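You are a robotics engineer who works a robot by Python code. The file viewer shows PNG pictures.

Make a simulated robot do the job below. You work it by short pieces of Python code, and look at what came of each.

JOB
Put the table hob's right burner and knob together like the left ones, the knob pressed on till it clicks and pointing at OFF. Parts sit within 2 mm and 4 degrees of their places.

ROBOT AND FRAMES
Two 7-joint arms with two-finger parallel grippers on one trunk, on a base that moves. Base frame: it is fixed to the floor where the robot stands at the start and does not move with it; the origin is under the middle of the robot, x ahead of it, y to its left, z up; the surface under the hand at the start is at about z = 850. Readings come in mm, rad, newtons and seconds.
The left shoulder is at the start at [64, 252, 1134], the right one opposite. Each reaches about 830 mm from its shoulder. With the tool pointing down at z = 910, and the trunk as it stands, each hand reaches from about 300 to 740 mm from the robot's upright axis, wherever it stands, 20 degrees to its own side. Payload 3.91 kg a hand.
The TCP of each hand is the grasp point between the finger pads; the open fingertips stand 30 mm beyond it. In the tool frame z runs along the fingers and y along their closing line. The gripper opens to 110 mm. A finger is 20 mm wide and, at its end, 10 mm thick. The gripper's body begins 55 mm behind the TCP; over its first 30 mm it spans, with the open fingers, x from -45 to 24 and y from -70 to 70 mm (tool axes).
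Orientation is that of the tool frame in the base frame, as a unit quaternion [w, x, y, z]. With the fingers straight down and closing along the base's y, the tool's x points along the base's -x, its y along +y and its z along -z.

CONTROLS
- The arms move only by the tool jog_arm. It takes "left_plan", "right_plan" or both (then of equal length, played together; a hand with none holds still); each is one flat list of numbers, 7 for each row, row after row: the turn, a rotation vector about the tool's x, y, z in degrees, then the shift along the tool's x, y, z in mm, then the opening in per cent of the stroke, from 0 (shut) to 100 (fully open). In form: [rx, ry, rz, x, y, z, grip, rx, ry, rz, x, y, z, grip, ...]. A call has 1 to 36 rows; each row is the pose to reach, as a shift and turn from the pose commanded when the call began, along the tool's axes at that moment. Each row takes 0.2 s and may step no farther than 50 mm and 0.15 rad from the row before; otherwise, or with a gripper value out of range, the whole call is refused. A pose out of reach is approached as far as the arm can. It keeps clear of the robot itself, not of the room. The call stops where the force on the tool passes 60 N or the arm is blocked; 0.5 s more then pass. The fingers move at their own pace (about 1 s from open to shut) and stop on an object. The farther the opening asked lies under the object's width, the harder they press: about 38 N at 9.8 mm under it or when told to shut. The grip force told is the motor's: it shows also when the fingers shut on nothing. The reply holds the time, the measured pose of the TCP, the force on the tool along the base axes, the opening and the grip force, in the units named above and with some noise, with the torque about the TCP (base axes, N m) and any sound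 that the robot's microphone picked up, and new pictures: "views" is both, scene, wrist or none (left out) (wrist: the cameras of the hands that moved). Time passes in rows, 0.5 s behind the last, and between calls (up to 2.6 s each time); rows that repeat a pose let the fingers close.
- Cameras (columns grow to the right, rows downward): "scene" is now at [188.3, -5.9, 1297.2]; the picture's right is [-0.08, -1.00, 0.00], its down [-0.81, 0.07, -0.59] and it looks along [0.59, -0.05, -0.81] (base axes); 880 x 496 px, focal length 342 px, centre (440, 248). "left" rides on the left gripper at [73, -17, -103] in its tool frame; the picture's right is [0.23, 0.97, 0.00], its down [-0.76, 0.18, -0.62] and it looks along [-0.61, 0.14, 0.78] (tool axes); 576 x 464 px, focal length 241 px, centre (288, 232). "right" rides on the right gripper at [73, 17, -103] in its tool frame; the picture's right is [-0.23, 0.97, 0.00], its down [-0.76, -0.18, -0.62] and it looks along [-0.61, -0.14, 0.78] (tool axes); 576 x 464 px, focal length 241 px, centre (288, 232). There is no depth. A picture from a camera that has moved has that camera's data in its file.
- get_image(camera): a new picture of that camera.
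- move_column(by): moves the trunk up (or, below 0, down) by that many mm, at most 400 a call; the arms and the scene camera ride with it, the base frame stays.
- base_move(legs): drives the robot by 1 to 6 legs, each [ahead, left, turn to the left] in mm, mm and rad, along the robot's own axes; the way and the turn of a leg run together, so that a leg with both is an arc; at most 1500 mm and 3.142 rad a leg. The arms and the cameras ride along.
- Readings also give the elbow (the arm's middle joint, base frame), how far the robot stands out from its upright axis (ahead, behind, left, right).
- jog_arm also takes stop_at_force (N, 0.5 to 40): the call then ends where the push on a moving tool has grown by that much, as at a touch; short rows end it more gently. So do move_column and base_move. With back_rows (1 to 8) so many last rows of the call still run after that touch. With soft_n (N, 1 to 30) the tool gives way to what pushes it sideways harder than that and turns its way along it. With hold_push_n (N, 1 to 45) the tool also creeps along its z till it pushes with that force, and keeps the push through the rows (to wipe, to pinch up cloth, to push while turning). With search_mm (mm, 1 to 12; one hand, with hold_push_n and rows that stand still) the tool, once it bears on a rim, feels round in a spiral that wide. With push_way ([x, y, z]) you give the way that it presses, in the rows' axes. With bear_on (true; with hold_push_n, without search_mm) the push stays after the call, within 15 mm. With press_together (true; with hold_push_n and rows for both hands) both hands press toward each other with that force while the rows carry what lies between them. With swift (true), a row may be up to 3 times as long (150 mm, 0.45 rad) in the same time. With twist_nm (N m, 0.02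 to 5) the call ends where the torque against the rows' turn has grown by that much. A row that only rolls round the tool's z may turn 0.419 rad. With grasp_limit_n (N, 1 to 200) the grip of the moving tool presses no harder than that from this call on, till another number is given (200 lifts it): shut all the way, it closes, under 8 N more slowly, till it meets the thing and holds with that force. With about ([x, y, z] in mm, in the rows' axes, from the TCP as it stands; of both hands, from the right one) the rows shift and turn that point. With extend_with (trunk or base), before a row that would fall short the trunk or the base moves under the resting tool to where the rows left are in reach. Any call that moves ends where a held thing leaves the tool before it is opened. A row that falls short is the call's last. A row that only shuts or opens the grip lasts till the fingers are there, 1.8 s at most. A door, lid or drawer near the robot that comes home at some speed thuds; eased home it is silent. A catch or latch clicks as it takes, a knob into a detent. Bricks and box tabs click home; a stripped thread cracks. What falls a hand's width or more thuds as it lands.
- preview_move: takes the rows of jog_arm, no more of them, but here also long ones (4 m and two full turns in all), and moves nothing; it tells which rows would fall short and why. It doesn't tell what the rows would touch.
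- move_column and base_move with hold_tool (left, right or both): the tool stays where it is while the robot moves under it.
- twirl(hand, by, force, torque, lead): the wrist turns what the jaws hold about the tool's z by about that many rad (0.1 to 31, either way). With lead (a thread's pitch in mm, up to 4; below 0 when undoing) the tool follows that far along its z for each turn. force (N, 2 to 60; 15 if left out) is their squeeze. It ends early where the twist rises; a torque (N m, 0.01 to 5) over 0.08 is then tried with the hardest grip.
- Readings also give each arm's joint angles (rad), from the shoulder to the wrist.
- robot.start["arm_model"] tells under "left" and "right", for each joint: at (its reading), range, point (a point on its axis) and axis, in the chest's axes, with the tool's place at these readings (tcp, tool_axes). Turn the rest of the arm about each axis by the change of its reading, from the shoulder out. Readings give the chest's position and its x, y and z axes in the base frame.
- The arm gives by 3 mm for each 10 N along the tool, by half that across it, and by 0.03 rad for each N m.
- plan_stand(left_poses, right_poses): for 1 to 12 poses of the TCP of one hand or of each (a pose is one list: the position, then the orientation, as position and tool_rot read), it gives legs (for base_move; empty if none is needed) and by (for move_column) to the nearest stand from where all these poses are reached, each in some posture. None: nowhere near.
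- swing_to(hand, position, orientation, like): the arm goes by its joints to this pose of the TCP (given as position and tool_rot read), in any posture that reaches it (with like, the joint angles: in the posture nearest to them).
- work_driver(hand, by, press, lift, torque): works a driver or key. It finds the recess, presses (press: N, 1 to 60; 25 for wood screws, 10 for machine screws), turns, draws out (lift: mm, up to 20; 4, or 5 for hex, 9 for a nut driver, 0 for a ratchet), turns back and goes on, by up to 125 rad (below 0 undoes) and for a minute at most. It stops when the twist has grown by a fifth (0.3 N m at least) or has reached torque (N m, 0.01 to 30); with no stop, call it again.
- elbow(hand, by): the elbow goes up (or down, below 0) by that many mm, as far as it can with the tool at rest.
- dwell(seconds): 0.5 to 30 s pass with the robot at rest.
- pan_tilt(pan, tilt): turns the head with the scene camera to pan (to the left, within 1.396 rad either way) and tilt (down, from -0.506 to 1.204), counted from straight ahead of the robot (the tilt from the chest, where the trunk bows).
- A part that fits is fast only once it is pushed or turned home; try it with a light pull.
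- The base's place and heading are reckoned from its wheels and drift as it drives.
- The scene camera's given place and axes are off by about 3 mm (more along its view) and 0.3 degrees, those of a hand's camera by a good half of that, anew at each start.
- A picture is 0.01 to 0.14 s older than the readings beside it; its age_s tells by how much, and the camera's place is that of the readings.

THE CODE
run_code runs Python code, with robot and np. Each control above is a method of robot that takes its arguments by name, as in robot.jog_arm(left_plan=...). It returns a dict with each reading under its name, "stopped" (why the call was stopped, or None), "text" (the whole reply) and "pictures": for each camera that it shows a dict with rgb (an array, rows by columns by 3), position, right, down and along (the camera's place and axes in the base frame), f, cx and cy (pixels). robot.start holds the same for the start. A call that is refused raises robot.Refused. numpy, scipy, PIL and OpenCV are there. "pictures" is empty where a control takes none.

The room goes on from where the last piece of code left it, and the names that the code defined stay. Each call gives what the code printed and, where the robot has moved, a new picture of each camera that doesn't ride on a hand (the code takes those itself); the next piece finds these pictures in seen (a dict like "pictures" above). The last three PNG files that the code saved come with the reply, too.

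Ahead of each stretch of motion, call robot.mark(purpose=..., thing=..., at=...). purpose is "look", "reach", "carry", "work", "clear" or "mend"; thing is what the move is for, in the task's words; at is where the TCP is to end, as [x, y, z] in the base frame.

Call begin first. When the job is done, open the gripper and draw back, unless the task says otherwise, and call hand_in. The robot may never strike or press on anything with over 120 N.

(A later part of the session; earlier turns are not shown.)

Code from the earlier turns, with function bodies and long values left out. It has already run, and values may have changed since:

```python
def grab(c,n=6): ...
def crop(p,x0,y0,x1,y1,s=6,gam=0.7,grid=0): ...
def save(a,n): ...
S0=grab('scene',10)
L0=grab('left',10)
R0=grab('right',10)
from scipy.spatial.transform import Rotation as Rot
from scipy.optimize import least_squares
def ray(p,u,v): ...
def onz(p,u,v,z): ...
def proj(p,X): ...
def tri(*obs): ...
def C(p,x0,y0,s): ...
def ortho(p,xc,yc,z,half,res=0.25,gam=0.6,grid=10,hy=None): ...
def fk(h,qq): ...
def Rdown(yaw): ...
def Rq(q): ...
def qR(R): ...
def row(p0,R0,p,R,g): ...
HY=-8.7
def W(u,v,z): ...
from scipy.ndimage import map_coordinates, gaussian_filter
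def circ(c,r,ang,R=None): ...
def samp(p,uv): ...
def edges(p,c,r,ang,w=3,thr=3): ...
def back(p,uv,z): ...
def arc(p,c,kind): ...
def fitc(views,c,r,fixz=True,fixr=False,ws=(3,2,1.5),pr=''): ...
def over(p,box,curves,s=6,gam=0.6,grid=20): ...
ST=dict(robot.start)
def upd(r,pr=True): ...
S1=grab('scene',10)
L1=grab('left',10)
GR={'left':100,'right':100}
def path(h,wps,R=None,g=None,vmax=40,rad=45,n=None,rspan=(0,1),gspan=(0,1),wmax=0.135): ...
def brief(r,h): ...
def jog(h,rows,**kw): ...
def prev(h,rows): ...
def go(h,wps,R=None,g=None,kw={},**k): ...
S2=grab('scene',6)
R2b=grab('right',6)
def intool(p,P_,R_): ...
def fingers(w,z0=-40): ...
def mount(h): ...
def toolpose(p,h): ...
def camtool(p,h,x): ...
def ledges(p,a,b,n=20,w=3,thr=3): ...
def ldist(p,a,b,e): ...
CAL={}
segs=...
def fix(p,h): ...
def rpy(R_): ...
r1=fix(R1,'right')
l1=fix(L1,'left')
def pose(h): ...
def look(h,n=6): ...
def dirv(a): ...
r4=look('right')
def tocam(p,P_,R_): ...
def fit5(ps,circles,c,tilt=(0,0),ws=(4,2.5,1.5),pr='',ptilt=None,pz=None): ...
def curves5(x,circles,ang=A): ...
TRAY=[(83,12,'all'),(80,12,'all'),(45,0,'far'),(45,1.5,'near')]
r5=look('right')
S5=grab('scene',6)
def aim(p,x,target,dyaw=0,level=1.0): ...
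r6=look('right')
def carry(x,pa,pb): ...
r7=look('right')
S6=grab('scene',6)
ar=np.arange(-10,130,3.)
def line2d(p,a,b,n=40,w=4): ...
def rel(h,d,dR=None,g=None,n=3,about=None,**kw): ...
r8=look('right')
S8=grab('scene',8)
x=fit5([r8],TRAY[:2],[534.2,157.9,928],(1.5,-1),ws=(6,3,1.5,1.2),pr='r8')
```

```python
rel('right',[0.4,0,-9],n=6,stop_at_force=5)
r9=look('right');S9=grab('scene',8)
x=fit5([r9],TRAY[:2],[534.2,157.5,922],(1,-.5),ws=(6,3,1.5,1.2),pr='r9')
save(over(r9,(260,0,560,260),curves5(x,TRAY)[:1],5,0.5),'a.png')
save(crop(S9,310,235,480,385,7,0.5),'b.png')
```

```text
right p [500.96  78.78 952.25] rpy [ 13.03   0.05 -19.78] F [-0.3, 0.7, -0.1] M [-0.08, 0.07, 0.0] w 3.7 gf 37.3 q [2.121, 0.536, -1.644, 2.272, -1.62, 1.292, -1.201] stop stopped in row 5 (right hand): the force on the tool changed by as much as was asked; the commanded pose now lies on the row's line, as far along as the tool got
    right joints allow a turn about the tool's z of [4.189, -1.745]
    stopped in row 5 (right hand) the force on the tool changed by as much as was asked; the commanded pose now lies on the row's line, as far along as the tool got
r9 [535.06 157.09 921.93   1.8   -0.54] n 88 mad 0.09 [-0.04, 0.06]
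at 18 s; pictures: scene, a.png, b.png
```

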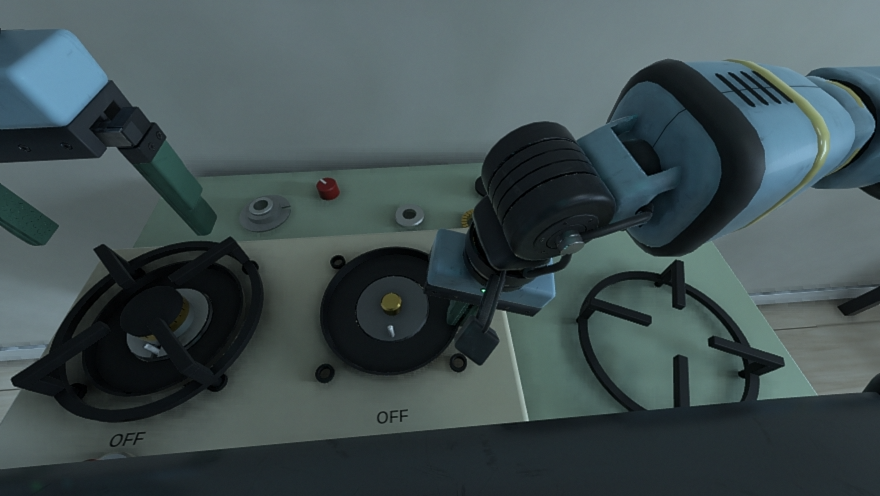

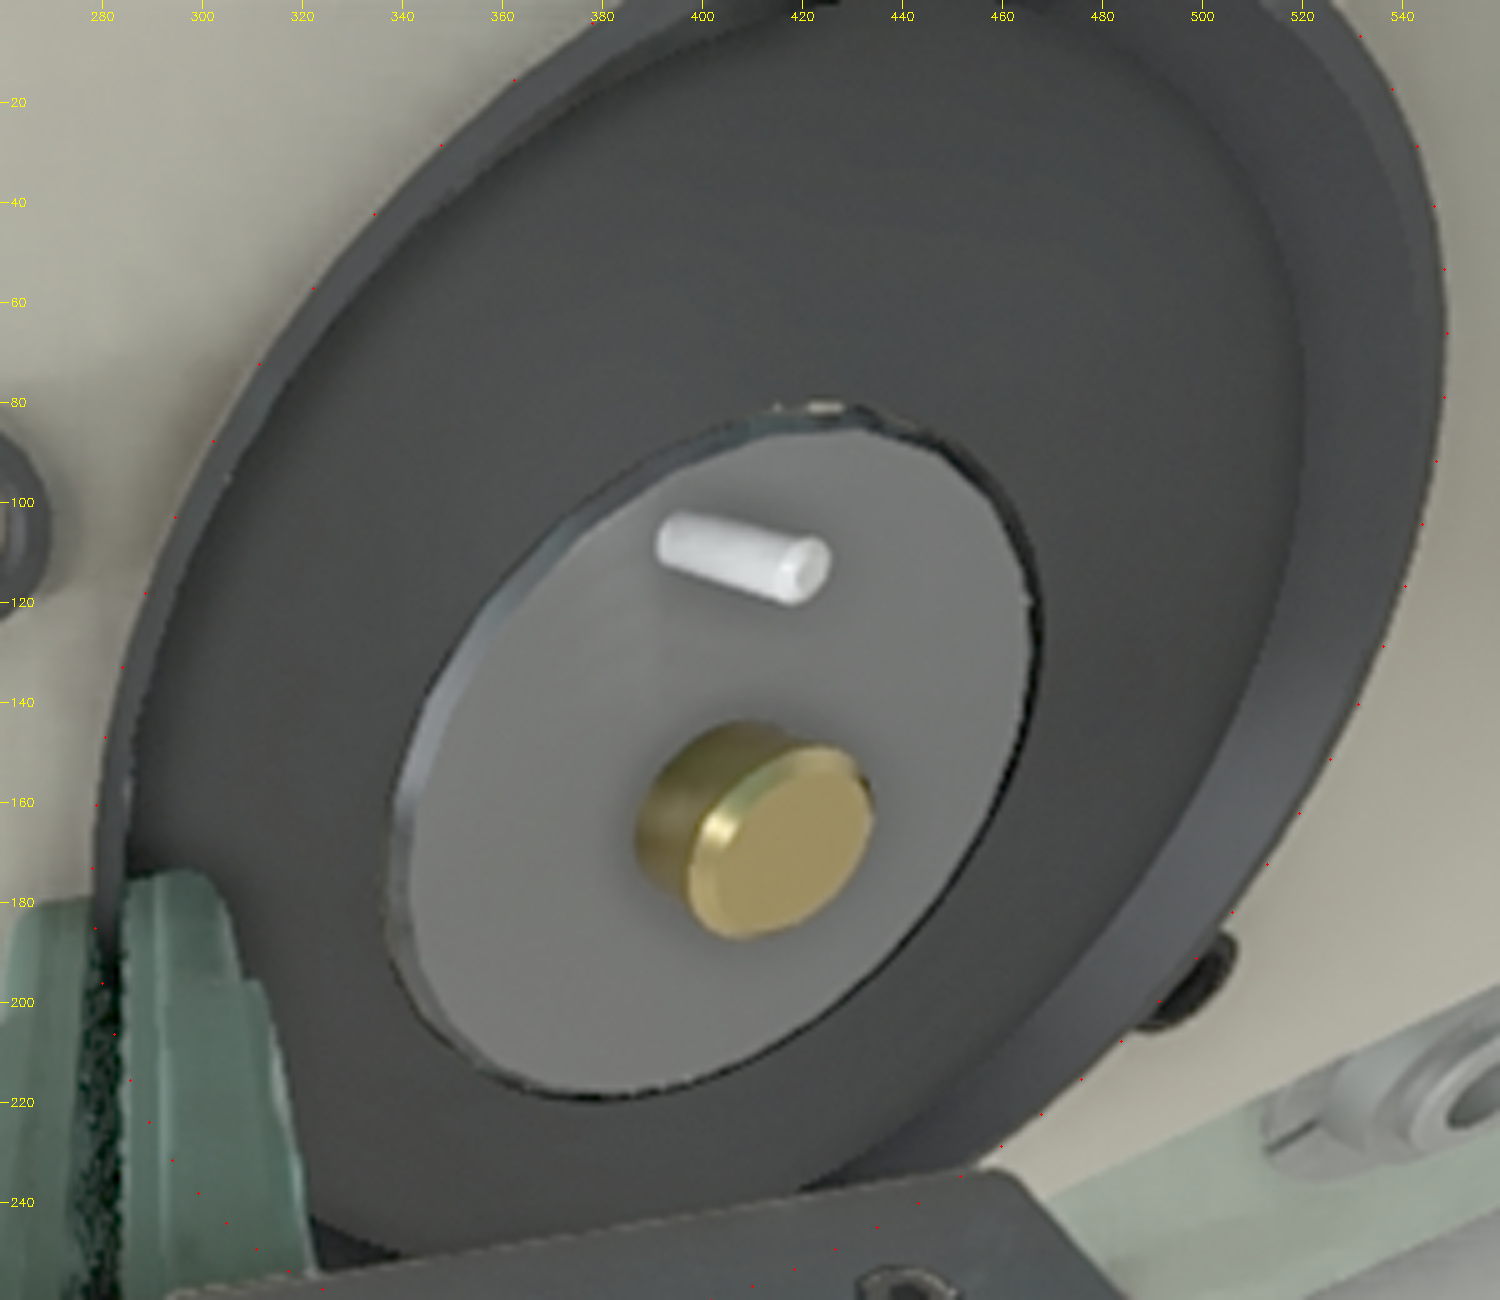

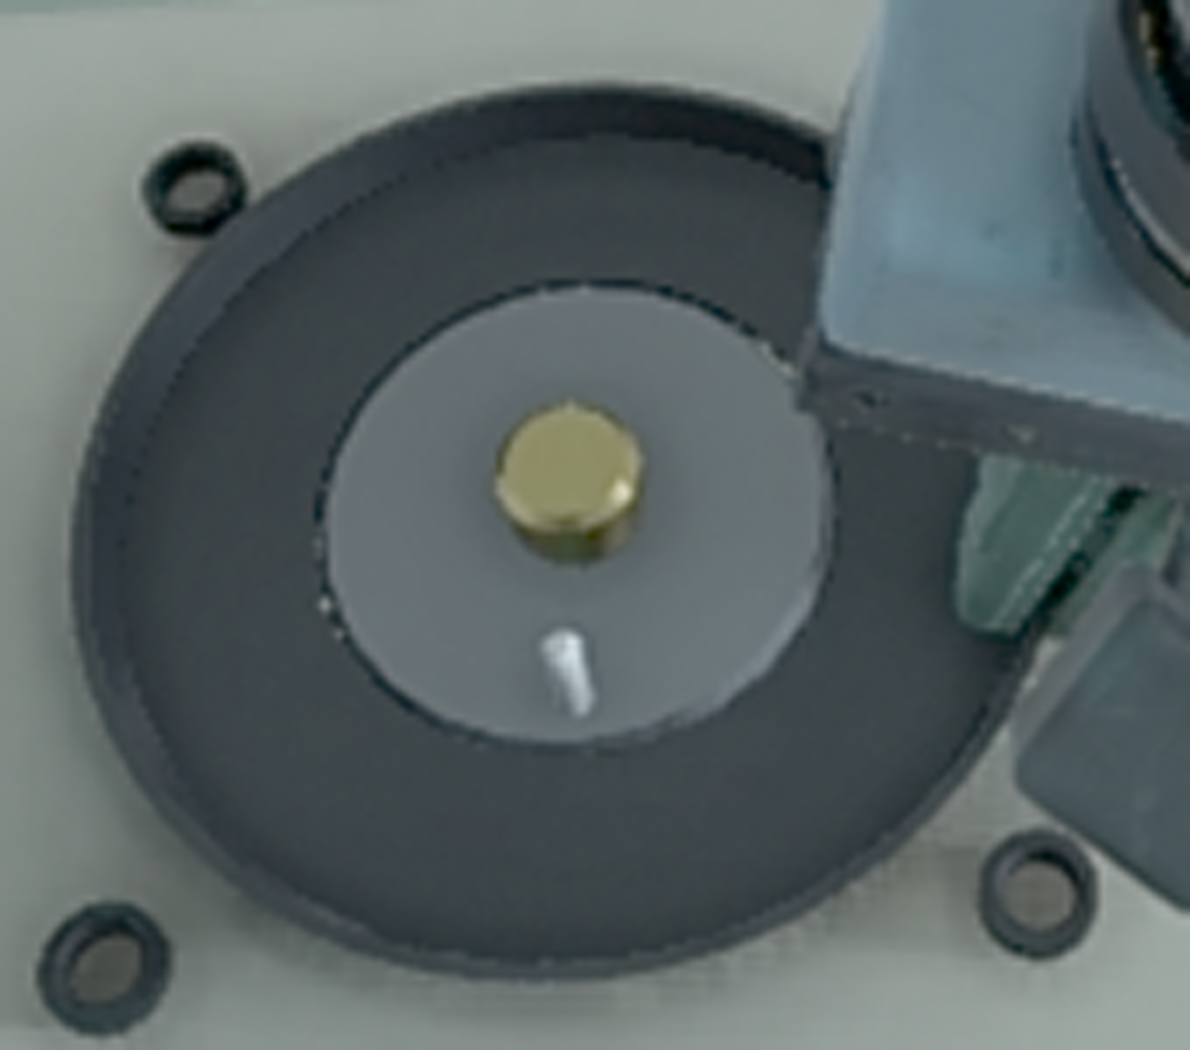

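```python
p,R_=pose('right')
robot.mark(purpose='clear',thing='drip tray',at=list(p+R_.apply([0,0,-50])))
jog('right',[[0,0,0,0,0,0,13],[0,0,0,0,0,-4,13],[0,0,0,0,0,-16,14],[0,0,0,0,0,-35,25],[0,0,0,0,0,-50,40]])
r10=look('right');S10=grab('scene',8);l10=look('left')
x=fit5([r10],TRAY[:2],[535,157.5,919.5],(0,0),ws=(4,2,1.5,1.2),pr='r10')
fit5([S10],TRAY[:1],[536,158.5,918],(0,0),ws=(3,2,1.5,1.2),pr='S10')
fit5([l10],TRAY[:2],[536,158.5,918],(0,0),ws=(3,2,1.5,1.2),pr='l10')
xl=fit5([l10],TRAY[:2],W(0,265,918),(0,0),ws=(6,3,1.5,1.2),pr='left tray l10')
save(over(r10,(200,0,560,260),curves5(x,TRAY)[:1],4,0.5),'a.png')
save(over(l10,(0,0,480,280),curves5(xl,TRAY)[:1],3,0.5),'b.png')
```

```text
right p [ 495.7    69.02 1001.48] rpy [ 12.56  -0.08 -19.77] F [-0.2, 0.0, -0.1] M [-0.04, 0.05, 0.03] w 44.3 gf 0.0 q [2.201, 0.569, -1.55, 2.283, -1.477, 1.36, -1.227] stop None
    right joints allow a turn about the tool's z of [4.189, -1.745]
r10 [534.08 157.68 920.58   0.28   0.17] n 136 mad 0.09 [-0.03, 0.03]
S10 [535.25 158.14 919.63   0.14   0.02] n 82 mad 0.12 [0.0]
l10 [535.24 160.21 920.11   0.96   1.54] n 85 mad 0.16 [-0.02, 0.07]
left tray l10 [573.5  417.37 922.4    0.4    0.03] n 134 mad 0.16 [-0.04, 0.07]
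at 20 s; pictures: scene, a.png, b.png
```

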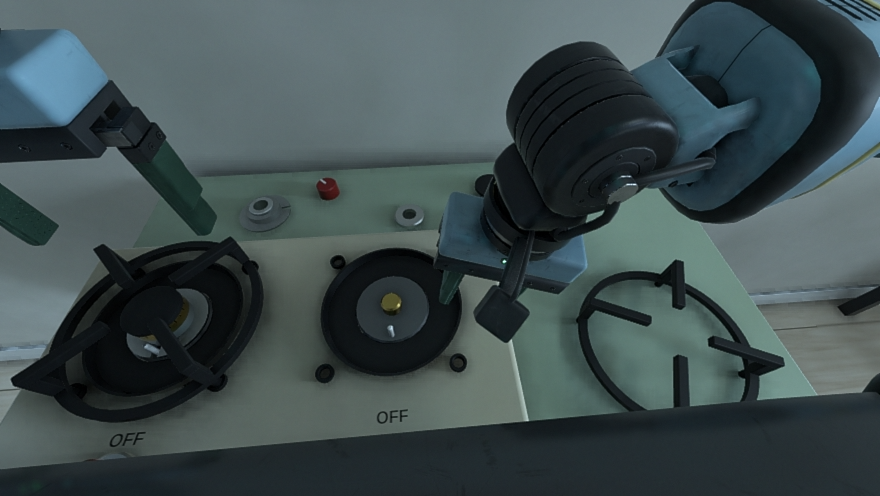

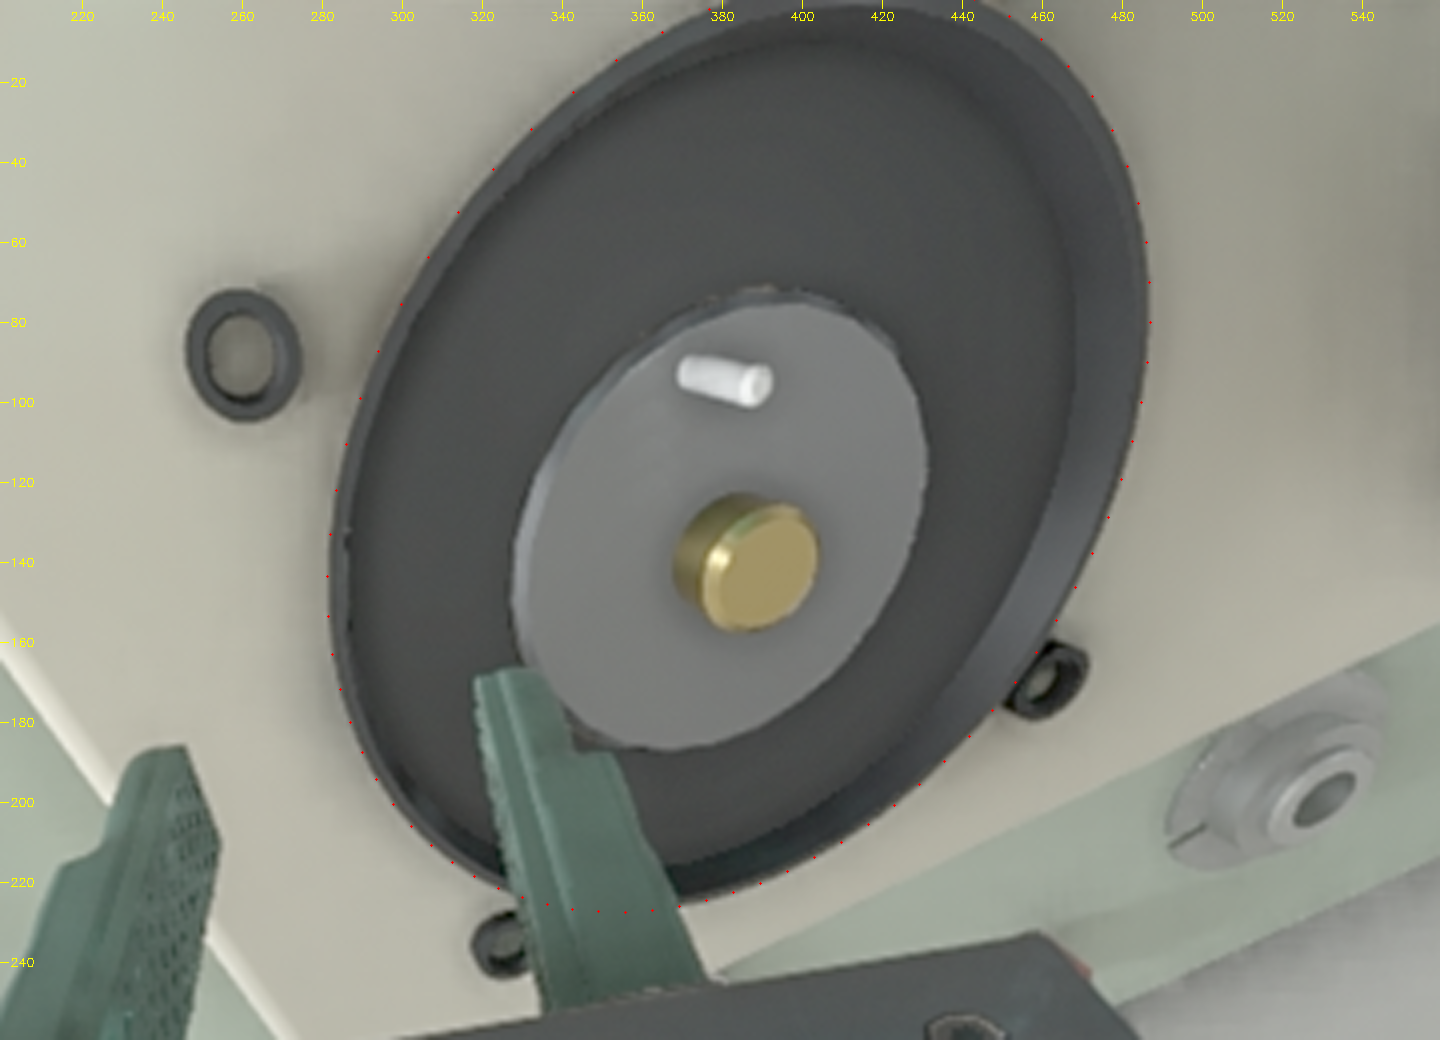

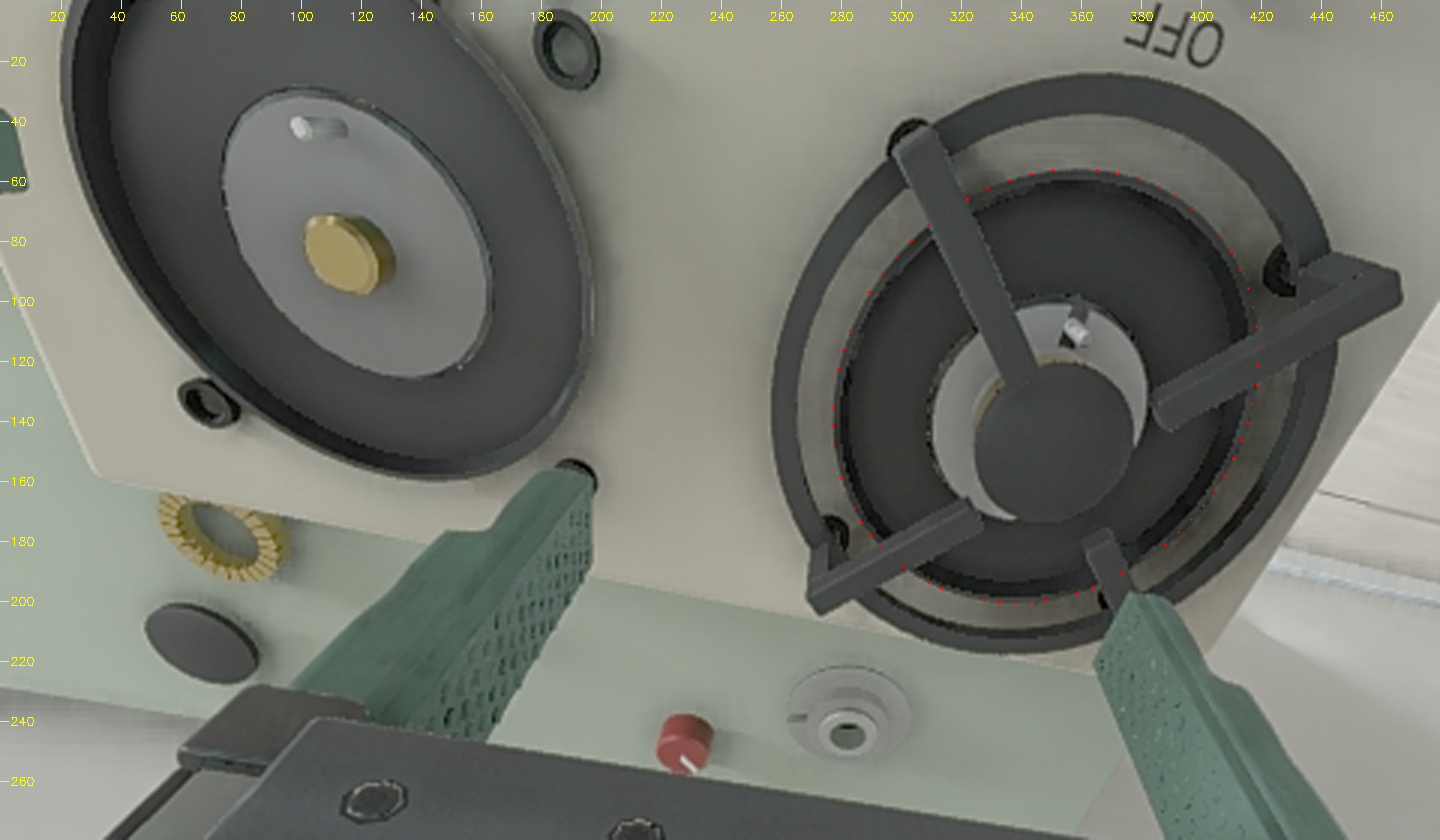

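```python
s1=C(S1,225,160,6)
bt=tri(s1(211,266),(l1,250+163/5,15+1153/5),(r1,1046/2,332/2),(r10,200+1324/4,800/4));print('base bore top',bt)
print('notch',tri(s1(390,283),(l1,250+62/5,15+1124/5),(r1,979/2,344/2)))
print('crown',tri(s1(1519,363),(r1,631/2,358/2),(l1,146/2,358/2)))
print('cap',tri(s1(1595,148),(r1,610/2,436/2),(l1,133/2,429/2)))
print('knob top',tri(s1(607,141),(l1,456/2,502/2),(r1,912/2,394/2)))
print('bezel',onz(*s1(1105,318),856))
for yp in (45,60,75,90):
    print(yp,prev('left',path('left',[[800,352,1000],[806,352,884]],Rdown(yp),75)))
    for z in (990,955):
        p0,R0_=pose('left');print('   place',yp-106,z,prev('left',row(p0,R0_,[535,158,z],Rdown(yp-106),50)))
```

```text
base bore top (array([806.77, 352.12, 869.  ]), [array([-0.9,  0.1]), array([-0.4,  0.1]), array([-0.4,  0.2]), array([-0.2, -0.1])])
notch (array([812.37, 310.47, 847.27]), [array([-0.9, -0.5]), array([-0.2, -0.2]), array([-0.8, -0.1])])
crown (array([692.22,  -3.94, 860.75]), [array([0., 0.]), array([-0.1, -0.3]), array([0.1, 0.4])])
cap (array([770.53, -52.9 , 858.8 ]), [array([0.2, 0.2]), array([-0.1, -0.7]), array([0.1, 1. ])])
knob top (array([831.72, 241.  , 868.17]), [array([-1.1,  0.9]), array([-0.6,  0.5]), array([-0.6,  0.3])])
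bezel [739.96 105.27 856.  ]
45 every row is in reach
   place -61 990 every row is in reach
   place -61 955 every row is in reach
60 every row is in reach
   place -46 990 every row is in reach
   place -46 955 every row is in reach
75 every row is in reach
   place -31 990 every row is in reach
   place -31 955 every row is in reach
90 every row is in reach
   place -16 990 every row is in reach
   place -16 955 every row is in reach
at 20 s; pictures: scene
```

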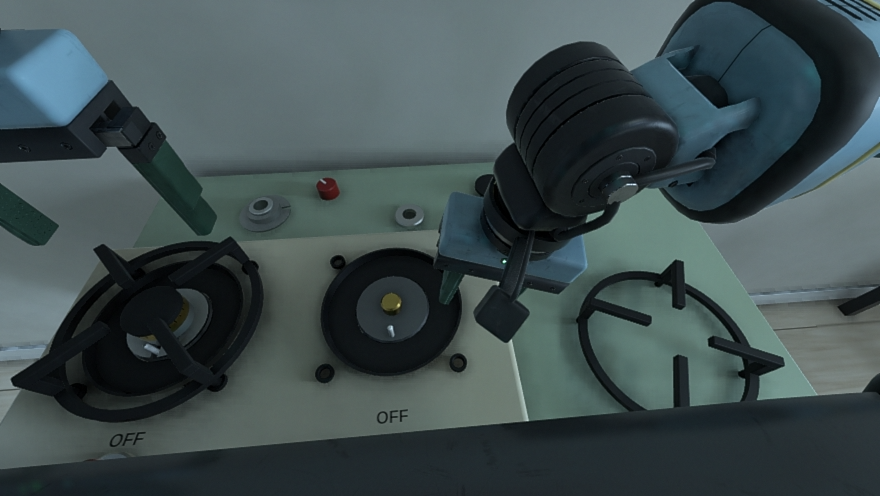

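```python
def both(rl,rr,**kw):
    a=dict(left_plan=[float(x) for x in rl.ravel()],right_plan=[float(x) for x in rr.ravel()])
    t=robot.preview_move(**a)['text']
    if not t.startswith('every row'): raise RuntimeError(t)
    r=upd(robot.jog_arm(**a,**kw),False);GR['left']=rl[-1,6];GR['right']=rr[-1,6];brief(r,'left');brief(r,'right');return r
rl=path('left',[[795,352,1040],[806,352,928]],Rdown(65),70,rad=70,rspan=(0,0.9));print(len(rl))
rr=path('right',[[685,-1,1005],[692,-4,930]],Rdown(HY),72,rad=50,n=len(rl),rspan=(0,0.8))
robot.mark(purpose='reach',thing='burner base',at=[806,352,884])
both(rl,rr)
l11=look('left');r11=look('right');S11=grab('scene',6)
save(crop(l11,160,40,420,260,6,0.7,20),'a.png');save(crop(r11,170,60,400,260,6,0.7,20),'b.png')
```

```text
13
left p [806.62 353.07 927.38] rpy [ 0.09  0.04 64.73] F [-0.4, 0.6, -0.7] M [0.0, -0.02, -0.01] w 76.8 gf 0.1 q [2.019, 0.634, -1.592, 1.265, 1.566, -1.536, 1.915] stop None
    left joints allow a turn about the tool's z of [4.887, -1.047]
    right joints allow a turn about the tool's z of [5.061, -0.873]
right p [691.39  -4.23 929.55] rpy [-0.02  0.36 -8.82] F [0.4, -0.4, 0.7] M [0.02, 0.01, 0.01] w 79.6 gf 0.0 q [2.087, 0.396, -1.689, 1.468, -1.513, 1.478, -2.075] stop None
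    left joints allow a turn about the tool's z of [4.887, -1.047]
    right joints allow a turn about the tool's z of [5.061, -0.873]
at 23 s; pictures: scene, a.png, b.png
```

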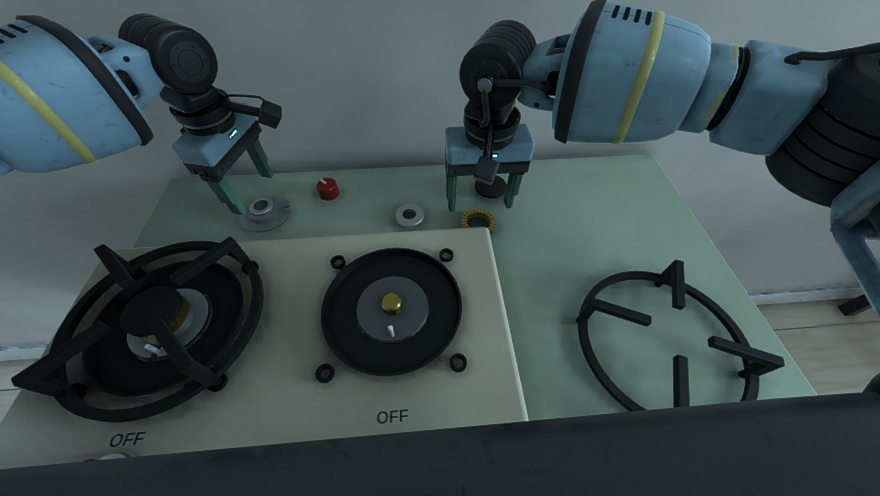

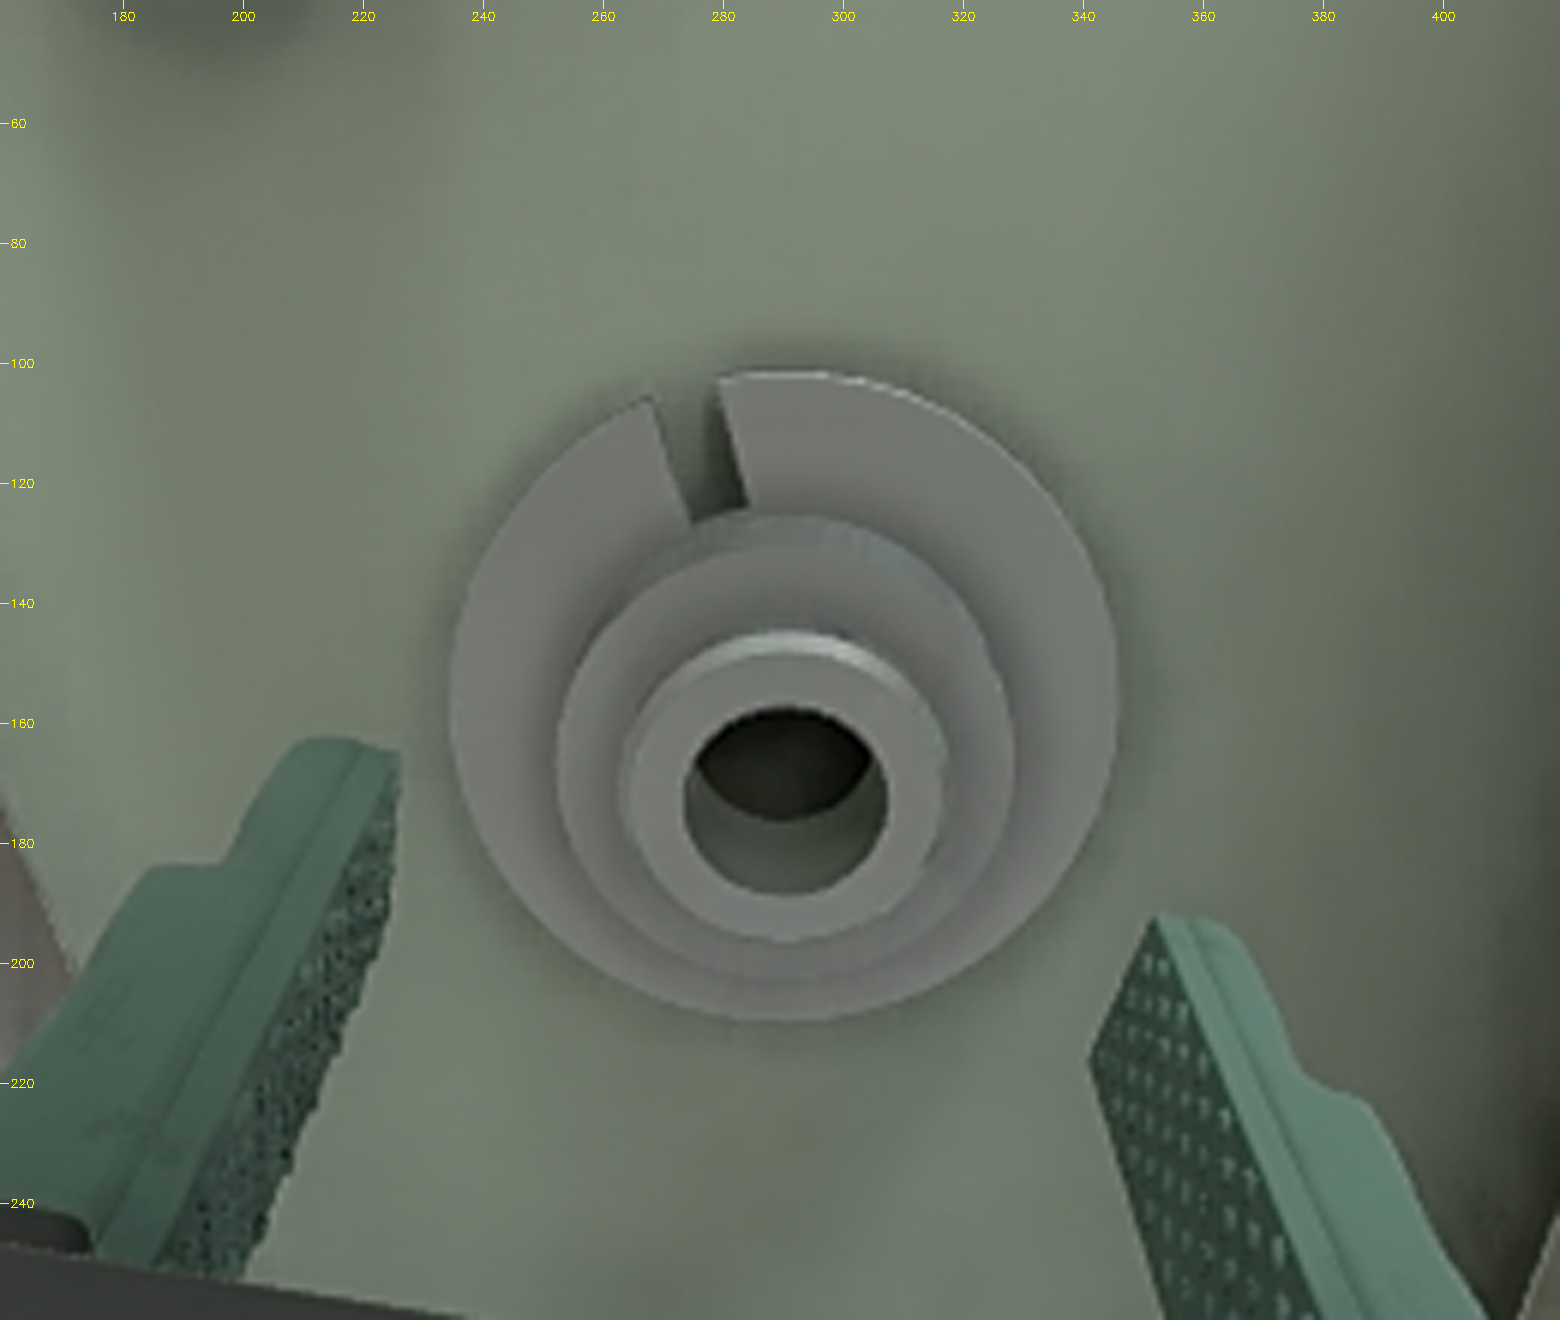

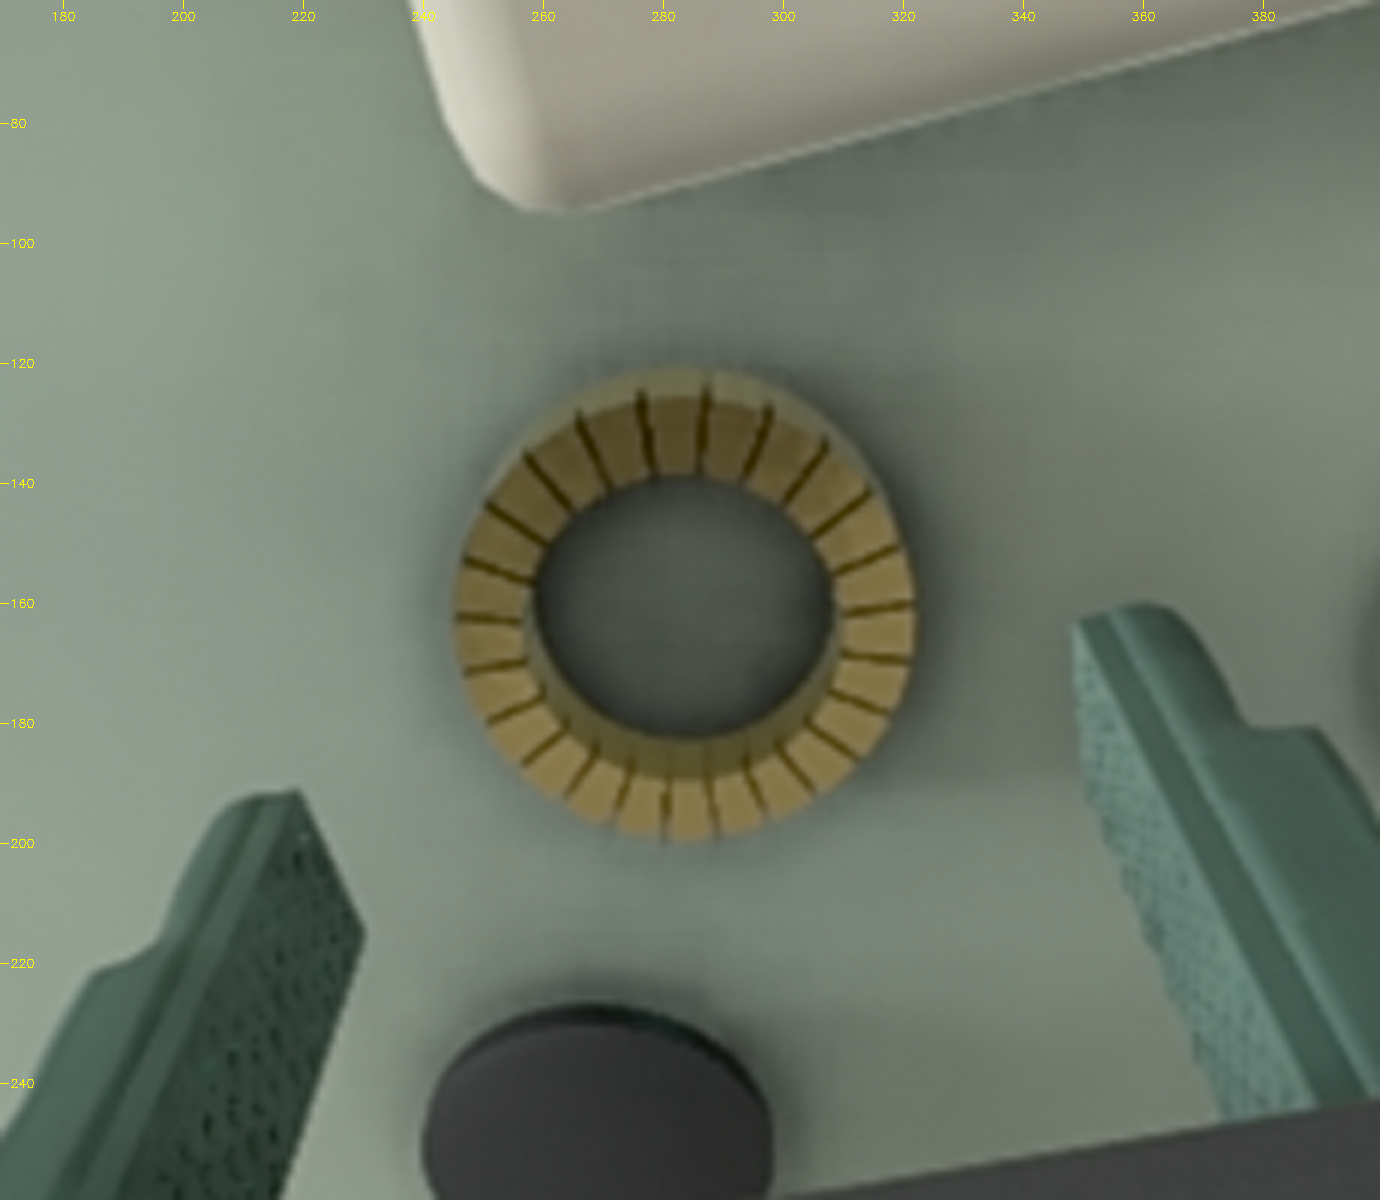

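```python
bore=fitc([(l11,'all')],[806.8,352.1,870],12.5,pr='bore',ws=(5,3,1.5))
fitc([(l11,'far')],[*bore[:2],850],12.5,pr='bore bottom',fixr=True)
fl=fitc([(l11,'all')],[*bore[:2],853],43,pr='flange',ws=(5,3,1.5))
fitc([(l11,'all')],[*bore[:2],865],28,pr='body',ws=(3,2,1.5))
cr=fitc([(r11,'far')],[692.2,-4,861],28,pr='crown top',ws=(5,3,1.5))
fitc([(r11,'near')],[*cr[:2],861],19.5,pr='crown in top',ws=(3,2,1.5))
fitc([(r11,'far')],[*cr[:2],850],19.5,pr='crown in bottom',ws=(3,2,1.5))
CAL['scene']=np.zeros(7)
def fixx(raw,h,x,d=np.zeros(6)):
    q={k:raw[k] for k in('f','cx','cy')}
    if h=='scene':
        M=np.c_[raw['right'],raw['down'],raw['along']];M=Rot.from_matrix(M).as_matrix();pos=raw['position']+M@x[:3];M=M@Rot.from_rotvec(x[3:6],degrees=True).as_matrix()
    else:
        if 'tp' not in raw: raw['tp']=toolpose(raw,h)
        P_,R_=raw['tp'];t,M=mount(h);pos=P_+R_.apply(t+x[:3]);M=(R_*Rot.from_rotvec(x[3:6],degrees=True)).as_matrix()@M
    M=Rot.from_rotvec(d[3:],degrees=True).as_matrix()@M
    q.update(position=pos+d[:3],right=M[:,0],down=M[:,1],along=M[:,2]);return q
PIC={n:(globals()[n],{'r':'right','l':'left','S':'scene'}[n[0]]) for n in 'r1 r2 r3 r5 r6 r8 r9 r10 r11 l1 l10 l11 S1 S2 S10 S11'.split()}
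k45=lambda a:list(np.array([536,158.7])+103*dirv(HY+a)[:2])
CIR={'trayT':([674.8,-259.8,862,83],[('r2','all'),('r3','all')]),
 'trayH':([535,158.3,932,83],[('r10','all'),('l10','far'),('S10','far'),('S11','far')]),
 'trayL':([573.5,417.4,934,83],[('l1','all'),('l10','all'),('S1','far'),('S11','far')]),
 'seat':([536.7,159.1,922.5,43.8],[('r1','far'),('l1','far'),('S1','far'),('r5',ar),('r6',ar),('r10','far'),('l10','far')]),
 'jetfoot':([536.5,159,923,12],[(n,'near') for n in 'r1 l1 l10 r5 r6 r8 r9 r10 S1 S11'.split()]),
 'bore':(list(bore),[(n,'all') for n in 'l11 l1 l10 r1 r10 S1 S11'.split()]),
 'crown':(list(cr),[(n,'far') for n in 'r11 r1 l1 S1'.split()]),
 'cap':([770.5,-52.9,859,29],[(n,'far') for n in 'r1 l1 l10 S1'.split()]),
 'FR':(k45(-135)+[923,9.5],[(n,'far') for n in 'r5 r10 S1 S11'.split()]),
 'FL':(k45(135)+[923,9.5],[(n,'far') for n in 'l1 l10 S1 S11'.split()]),
 'BR':(k45(-45)+[923,9.5],[(n,'far') for n in 'l1 l10 r1 S1 S11'.split()]),
 'BL':(k45(45)+[923,9.5],[(n,'far') for n in 'r1 r10 S1 S11'.split()])}
OBS=[]
for cn,(c,vs) in CIR.items():
    o=[]
    for n,k in vs:
        p=PIC[n][0];f_=fitc([(p,k)],c[:3],c[3],fixr=True,ws=(3,2,1.5));e=edges(p,f_[:3],f_[3],arc(p,f_,k),1.3);OBS.append((cn,n,e));o.append((n,np.round(f_[:2]-c[:2],1).tolist(),len(e)))
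    print(cn,o)
FE={h:[[ledges(camtool(p,h,CAL[h]),a,b,w=1.5,thr=2) for a,b in segs(CAL[h])] for p in ims] for h,ims in[('right',[R0]),('left',[L0])]}
cams=['right','left','scene'];cn_=list(CIR);pn=list(PIC)
def unpack(v): return dict(zip(cams,v[:21].reshape(3,7))),dict(zip(cn_,v[21:21+4*len(cn_)].reshape(-1,4))),dict(zip(pn,v[21+4*len(cn_):].reshape(-1,6)))
def bares(v,det=False):
    ca,ci,dp=unpack(v);Q={n:fixx(p.get('raw',p),h,ca[h],dp[n]) for n,(p,h) in PIC.items()};o=[]
    for cn,n,e in OBS:
        c=ci[cn];q=Q[n];d=np.linalg.norm(back(q,e,c[2])[:,:2]-c[:2],axis=1)-c[3];d=d*q['f']/((c[:3]-q['position'])@q['along'])
        d=np.sign(d)*.4*np.sqrt(np.log1p((d/.4)**2));o.append(d/0.25*np.sqrt(4/max(len(d),4)))
    for h,p in(('right',R0),('left',L0)):
        for (a,b),e in zip(segs(ca[h]),FE[h][0]): o.append([np.median(ldist(camtool(p,h,ca[h]),a,b,e))/0.35])
        o.append(np.r_[ca[h][:3]/1.5,ca[h][3:6]/.17,ca[h][6]/.2])
    o.append(np.r_[ca['scene'][:3]/3,ca['scene'][3:6]/.3,ca['scene'][6]])
    o.append([(ci['trayT'][3]-ci['trayH'][3])/.1,(ci['trayL'][3]-ci['trayH'][3])/.1])
    for n in pn: o.append(np.r_[dp[n][:3]/.4,dp[n][3:]/.08])
    return np.concatenate(o)
v0=np.r_[CAL['right'],CAL['left'],CAL['scene'],np.ravel([CIR[c][0] for c in cn_]),np.zeros(6*len(pn))]
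s=least_squares(bares,v0,max_nfev=15);ca,ci,dp=unpack(s.x);print(s.cost)
for d in(ca,ci,dp):
    for k,v in d.items(): print(k,v)
```

```text
bore [804.68 353.88 870.    12.13] n 90 mad 0.07
bore bottom [804.46 352.95 850.    12.5 ] n 50 mad 0.09
flange [804.47 353.21 853.    42.52] n 89 mad 0.08
body [804.52 353.28 865.    27.73] n 82 mad 0.08
crown top [691.    -5.63 861.    28.69] n 46 mad 0.17
crown in top [690.28  -5.57 861.    19.73] n 47 mad 0.10
crown in bottom [690.52  -5.57 850.    19.95] n 51 mad 0.09
trayT [('r2', [0.3, 0.1], 73), ('r3', [-0.8, -0.2], 52)]
trayH [('r10', [-0.8, -0.3], 76), ('l10', [-0.9, 2.8], 45), ('S10', [-0.1, -0.1], 43), ('S11', [-0.2, -0.1], 49)]
trayL [('l1', [1.0, -0.4], 65), ('l10', [0.0, 0.0], 65), ('S1', [0.5, -5.4], 41), ('S11', [0.4, -5.4], 40)]
seat [('r1', [0.4, 1.2], 42), ('l1', [-0.7, 1.0], 51), ('S1', [-0.3, -0.3], 51), ('r5', [1.0, -0.0], 46), ('r6', [0.5, 0.5], 42), ('r10', [-0.6, 0.3], 50), ('l10', [-2.5, 1.8], 51)]
jetfoot [('r1', [0.3, 1.3], 35), ('l1', [-0.7, 0.8], 51), ('l10', [-1.6, 1.6], 47), ('r5', [1.0, 0.2], 50), ('r6', [0.2, -0.1], 51), ('r8', [-0.2, -0.0], 51), ('r9', [0.5, -0.5], 51), ('r10', [-0.3, 0.2], 51), ('S1', [0.3, -0.6], 37), ('S11', [0.2, -0.6], 40)]
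bore [('l11', [-0.0, 0.0], 90), ('l1', [0.7, -0.8], 90), ('l10', [-0.3, -0.0], 90), ('r1', [2.6, -1.3], 90), ('r10', [1.4, -2.4], 90), ('S1', [0.5, -3.5], 90), ('S11', [0.6, -3.7], 90)]
crown [('r11', [-0.0, -0.0], 45), ('r1', [1.7, 1.6], 50), ('l1', [0.2, 2.8], 49), ('S1', [0.1, 1.5], 50)]
cap [('r1', [2.5, -0.2], 51), ('l1', [1.2, 0.6], 51), ('l10', [-0.0, 2.3], 51), ('S1', [1.2, 0.1], 51)]
FR [('r5', [0.4, 0.2], 51), ('r10', [-0.5, 0.6], 51), ('S1', [0.6, 0.6], 51), ('S11', [0.6, 0.6], 51)]
FL [('l1', [-0.6, 1.5], 51), ('l10', [-1.3, 2.1], 51), ('S1', [1.1, -0.1], 51), ('S11', [1.0, -0.1], 51)]
BR [('l1', [-0.7, 1.0], 51), ('l10', [-1.7, 2.2], 51), ('r1', [0.1, 0.7], 51), ('S1', [-0.5, 0.6], 51), ('S11', [-0.4, 0.5], 51)]
BL [('r1', [0.9, 1.1], 51), ('r10', [0.5, 0.6], 51), ('S1', [0.1, -0.4], 51), ('S11', [0.1, -0.5], 51)]
80.63905468189013
right [-0.35  0.99 -1.38 -0.09 -0.07 -0.15  0.18]
left [ 0.26 -0.04  0.38  0.08 -0.1   0.01  0.17]
scene [ 0.28 -0.21 -3.79 -0.   -0.02 -0.16  0.  ]
trayT [ 675.01 -259.68  860.4    84.  ]
trayH [535.07 158.6  930.56  84.  ]
trayL [575.21 417.13 930.59  84.  ]
seat [535.85 159.23 923.11  43.65]
jetfoot [535.78 159.08 923.16  11.82]
bore [804.83 352.28 870.5   11.94]
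crown [691.77  -4.86 861.3   28.58]
cap [771.65 -52.72 860.82  28.92]
FR [452.34  97.95 923.11   9.58]
FL [474.48 242.48 923.12   9.59]
BR [596.31  76.   923.96   9.28]
BL [618.41 220.11 923.97   9.29]
r1 [-0.18 -0.29  0.07 -0.03  0.01  0.01]
r2 [-0.33  0.11  0.14  0.01  0.04  0.  ]
r3 [ 0.33 -0.11 -0.14 -0.04 -0.04 -0.02]
r5 [-0.48  0.11 -0.17  0.02  0.07  0.03]
r6 [ 0.08  0.23 -0.27 -0.    0.03  0.01]
r8 [ 0.11  0.06  0.1   0.01 -0.02 -0.  ]
r9 [-0.27  0.42 -0.03  0.04  0.03  0.04]
r10 [ 0.09 -0.1   0.21 -0.01 -0.04  0.  ]
r11 [ 0.48  0.48  0.15  0.06 -0.07  0.03]
l1 [-0.2  -0.04  0.02 -0.01 -0.    0.  ]
l10 [ 0.32 -0.28  0.21 -0.07 -0.05 -0.01]
l11 [ 0.08 -0.61 -0.36 -0.09 -0.   -0.01]
S1 [-0.03  0.    0.01 -0.    0.    0.01]
S2 [ 0.  0. -0.  0. -0. -0.]
S10 [ 0.01 -0.01  0.02 -0.   -0.   -0.  ]
S11 [-0.01  0.01  0.02  0.    0.    0.01]
at 23 s; pictures: none, as the robot has not moved
```

```python
CAL.update(ca);HY=-8.73;B0=BR=np.array([535.6,159.1]);SOCK={k:ci[k].copy() for k in('FR','FL','BR','BL')}
def scene(n=6):
    raw=grab('scene',n);q=dict(raw);q.update(fixx(raw,'scene',CAL['scene']));q['raw']=raw;return q
l11=look('left')
fl=fitc([(l11,'all')],[804.5,353.2,853],42.5,pr='flange',ws=(3,1.5))
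for z in(863,864,865,866): fitc([(l11,'all')],[*fl[:2],z],28,pr='body',ws=(2,1.5))
for z in(870,871,872,873): fitc([(l11,'all')],[*fl[:2],z],12,pr='bore',ws=(2,1.5))
def slot(p,c,a0,z,hw=3.7):
    out=[]
    for it in range(2):
        d,nn=dirv(a0),dirv(a0+90);c3=np.array([c[0],c[1],z]);out=[]
        for sg_ in(-1,1):
            e=ledges(p,c3+31*d+sg_*hw*nn,c3+40.5*d+sg_*hw*nn,12,w=3 if it==0 else 2,thr=1.5);P_=back(p,e,z)-c3;out.append(np.median(P_@nn))
        a0+=np.degrees(np.mean(out)/35.7);hw=(out[1]-out[0])/2
    return a0,hw
print(slot(l11,fl,-81,853))
save(ortho(l11,*fl[:2],853,50,0.1),'a.png')
assert np.linalg.norm(fl[:2]-[804.5,353.2])<1
pg=np.array([804.6,352.9,884.6])
robot.mark(purpose='reach',thing='burner base',at=list(pg))
go('left',[pg],Rdown(65),64,n=4)
l12=look('left')
fl=fitc([(l12,'all')],[804.5,353.2,853],42.5,pr='flange',ws=(3,1.5))
print(slot(l12,fl,-81,853))
for c,r_,k,n in[(853,42.5,'all','flange'),(865,27.7,'all','body'),(871.5,12,'all','bore'),(850,12.5,'far','bore bot')]: fitc([(l12,k),(l11,k)],[*fl[:2],c],r_,fixz=False,pr=n,ws=(2,1.5))
save(crop(l12,170,60,410,270,6,0.7,20),'b.png')
```

```text
flange [804.69 353.   853.    42.43] n 89 mad 0.08
body [804.85 353.97 863.    28.01] n 79 mad 0.05
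body [804.76 353.52 864.    27.84] n 79 mad 0.06
body [804.68 353.08 865.    27.67] n 80 mad 0.07
body [804.6  352.63 866.    27.5 ] n 80 mad 0.07
bore [804.8  353.69 870.    12.11] n 90 mad 0.07
bore [804.71 353.22 871.    12.03] n 90 mad 0.07
bore [804.62 352.76 872.    11.95] n 90 mad 0.07
bore [804.54 352.29 873.    11.88] n 90 mad 0.07
numpy/_core/fromnumeric.py:3860: RuntimeWarning: Mean of empty slice.
  return _methods._mean(a, axis=axis, dtype=dtype,
numpy/_core/_methods.py:144: RuntimeWarning: invalid value encountered in scalar divide
  ret = ret.dtype.type(ret / rcount)
(np.float64(nan), np.float64(nan))
left p [804.42 350.97 884.4 ] rpy [ 0.11  0.19 65.15] F [0.3, -0.9, 0.5] M [-0.03, 0.03, 0.02] w 71.5 gf 0.1 q [1.969, 0.632, -1.63, 1.26, 1.546, -1.456, 1.922] stop None
    left joints allow a turn about the tool's z of [4.887, -1.047]
flange [804.01 350.22 853.    42.17] n 60 mad 0.10
(np.float64(nan), np.float64(nan))
flange [803.29 346.11 860.47  39.85] n 130 mad 0.15
body [803.7  348.31 868.34  26.66] n 127 mad 0.13
bore [805.9  359.23 856.84  13.41] n 129 mad 0.09
bore bot [806.3  361.28 830.02  13.54] n 98 mad 0.08
at 24 s; pictures: scene, a.png, b.png
```

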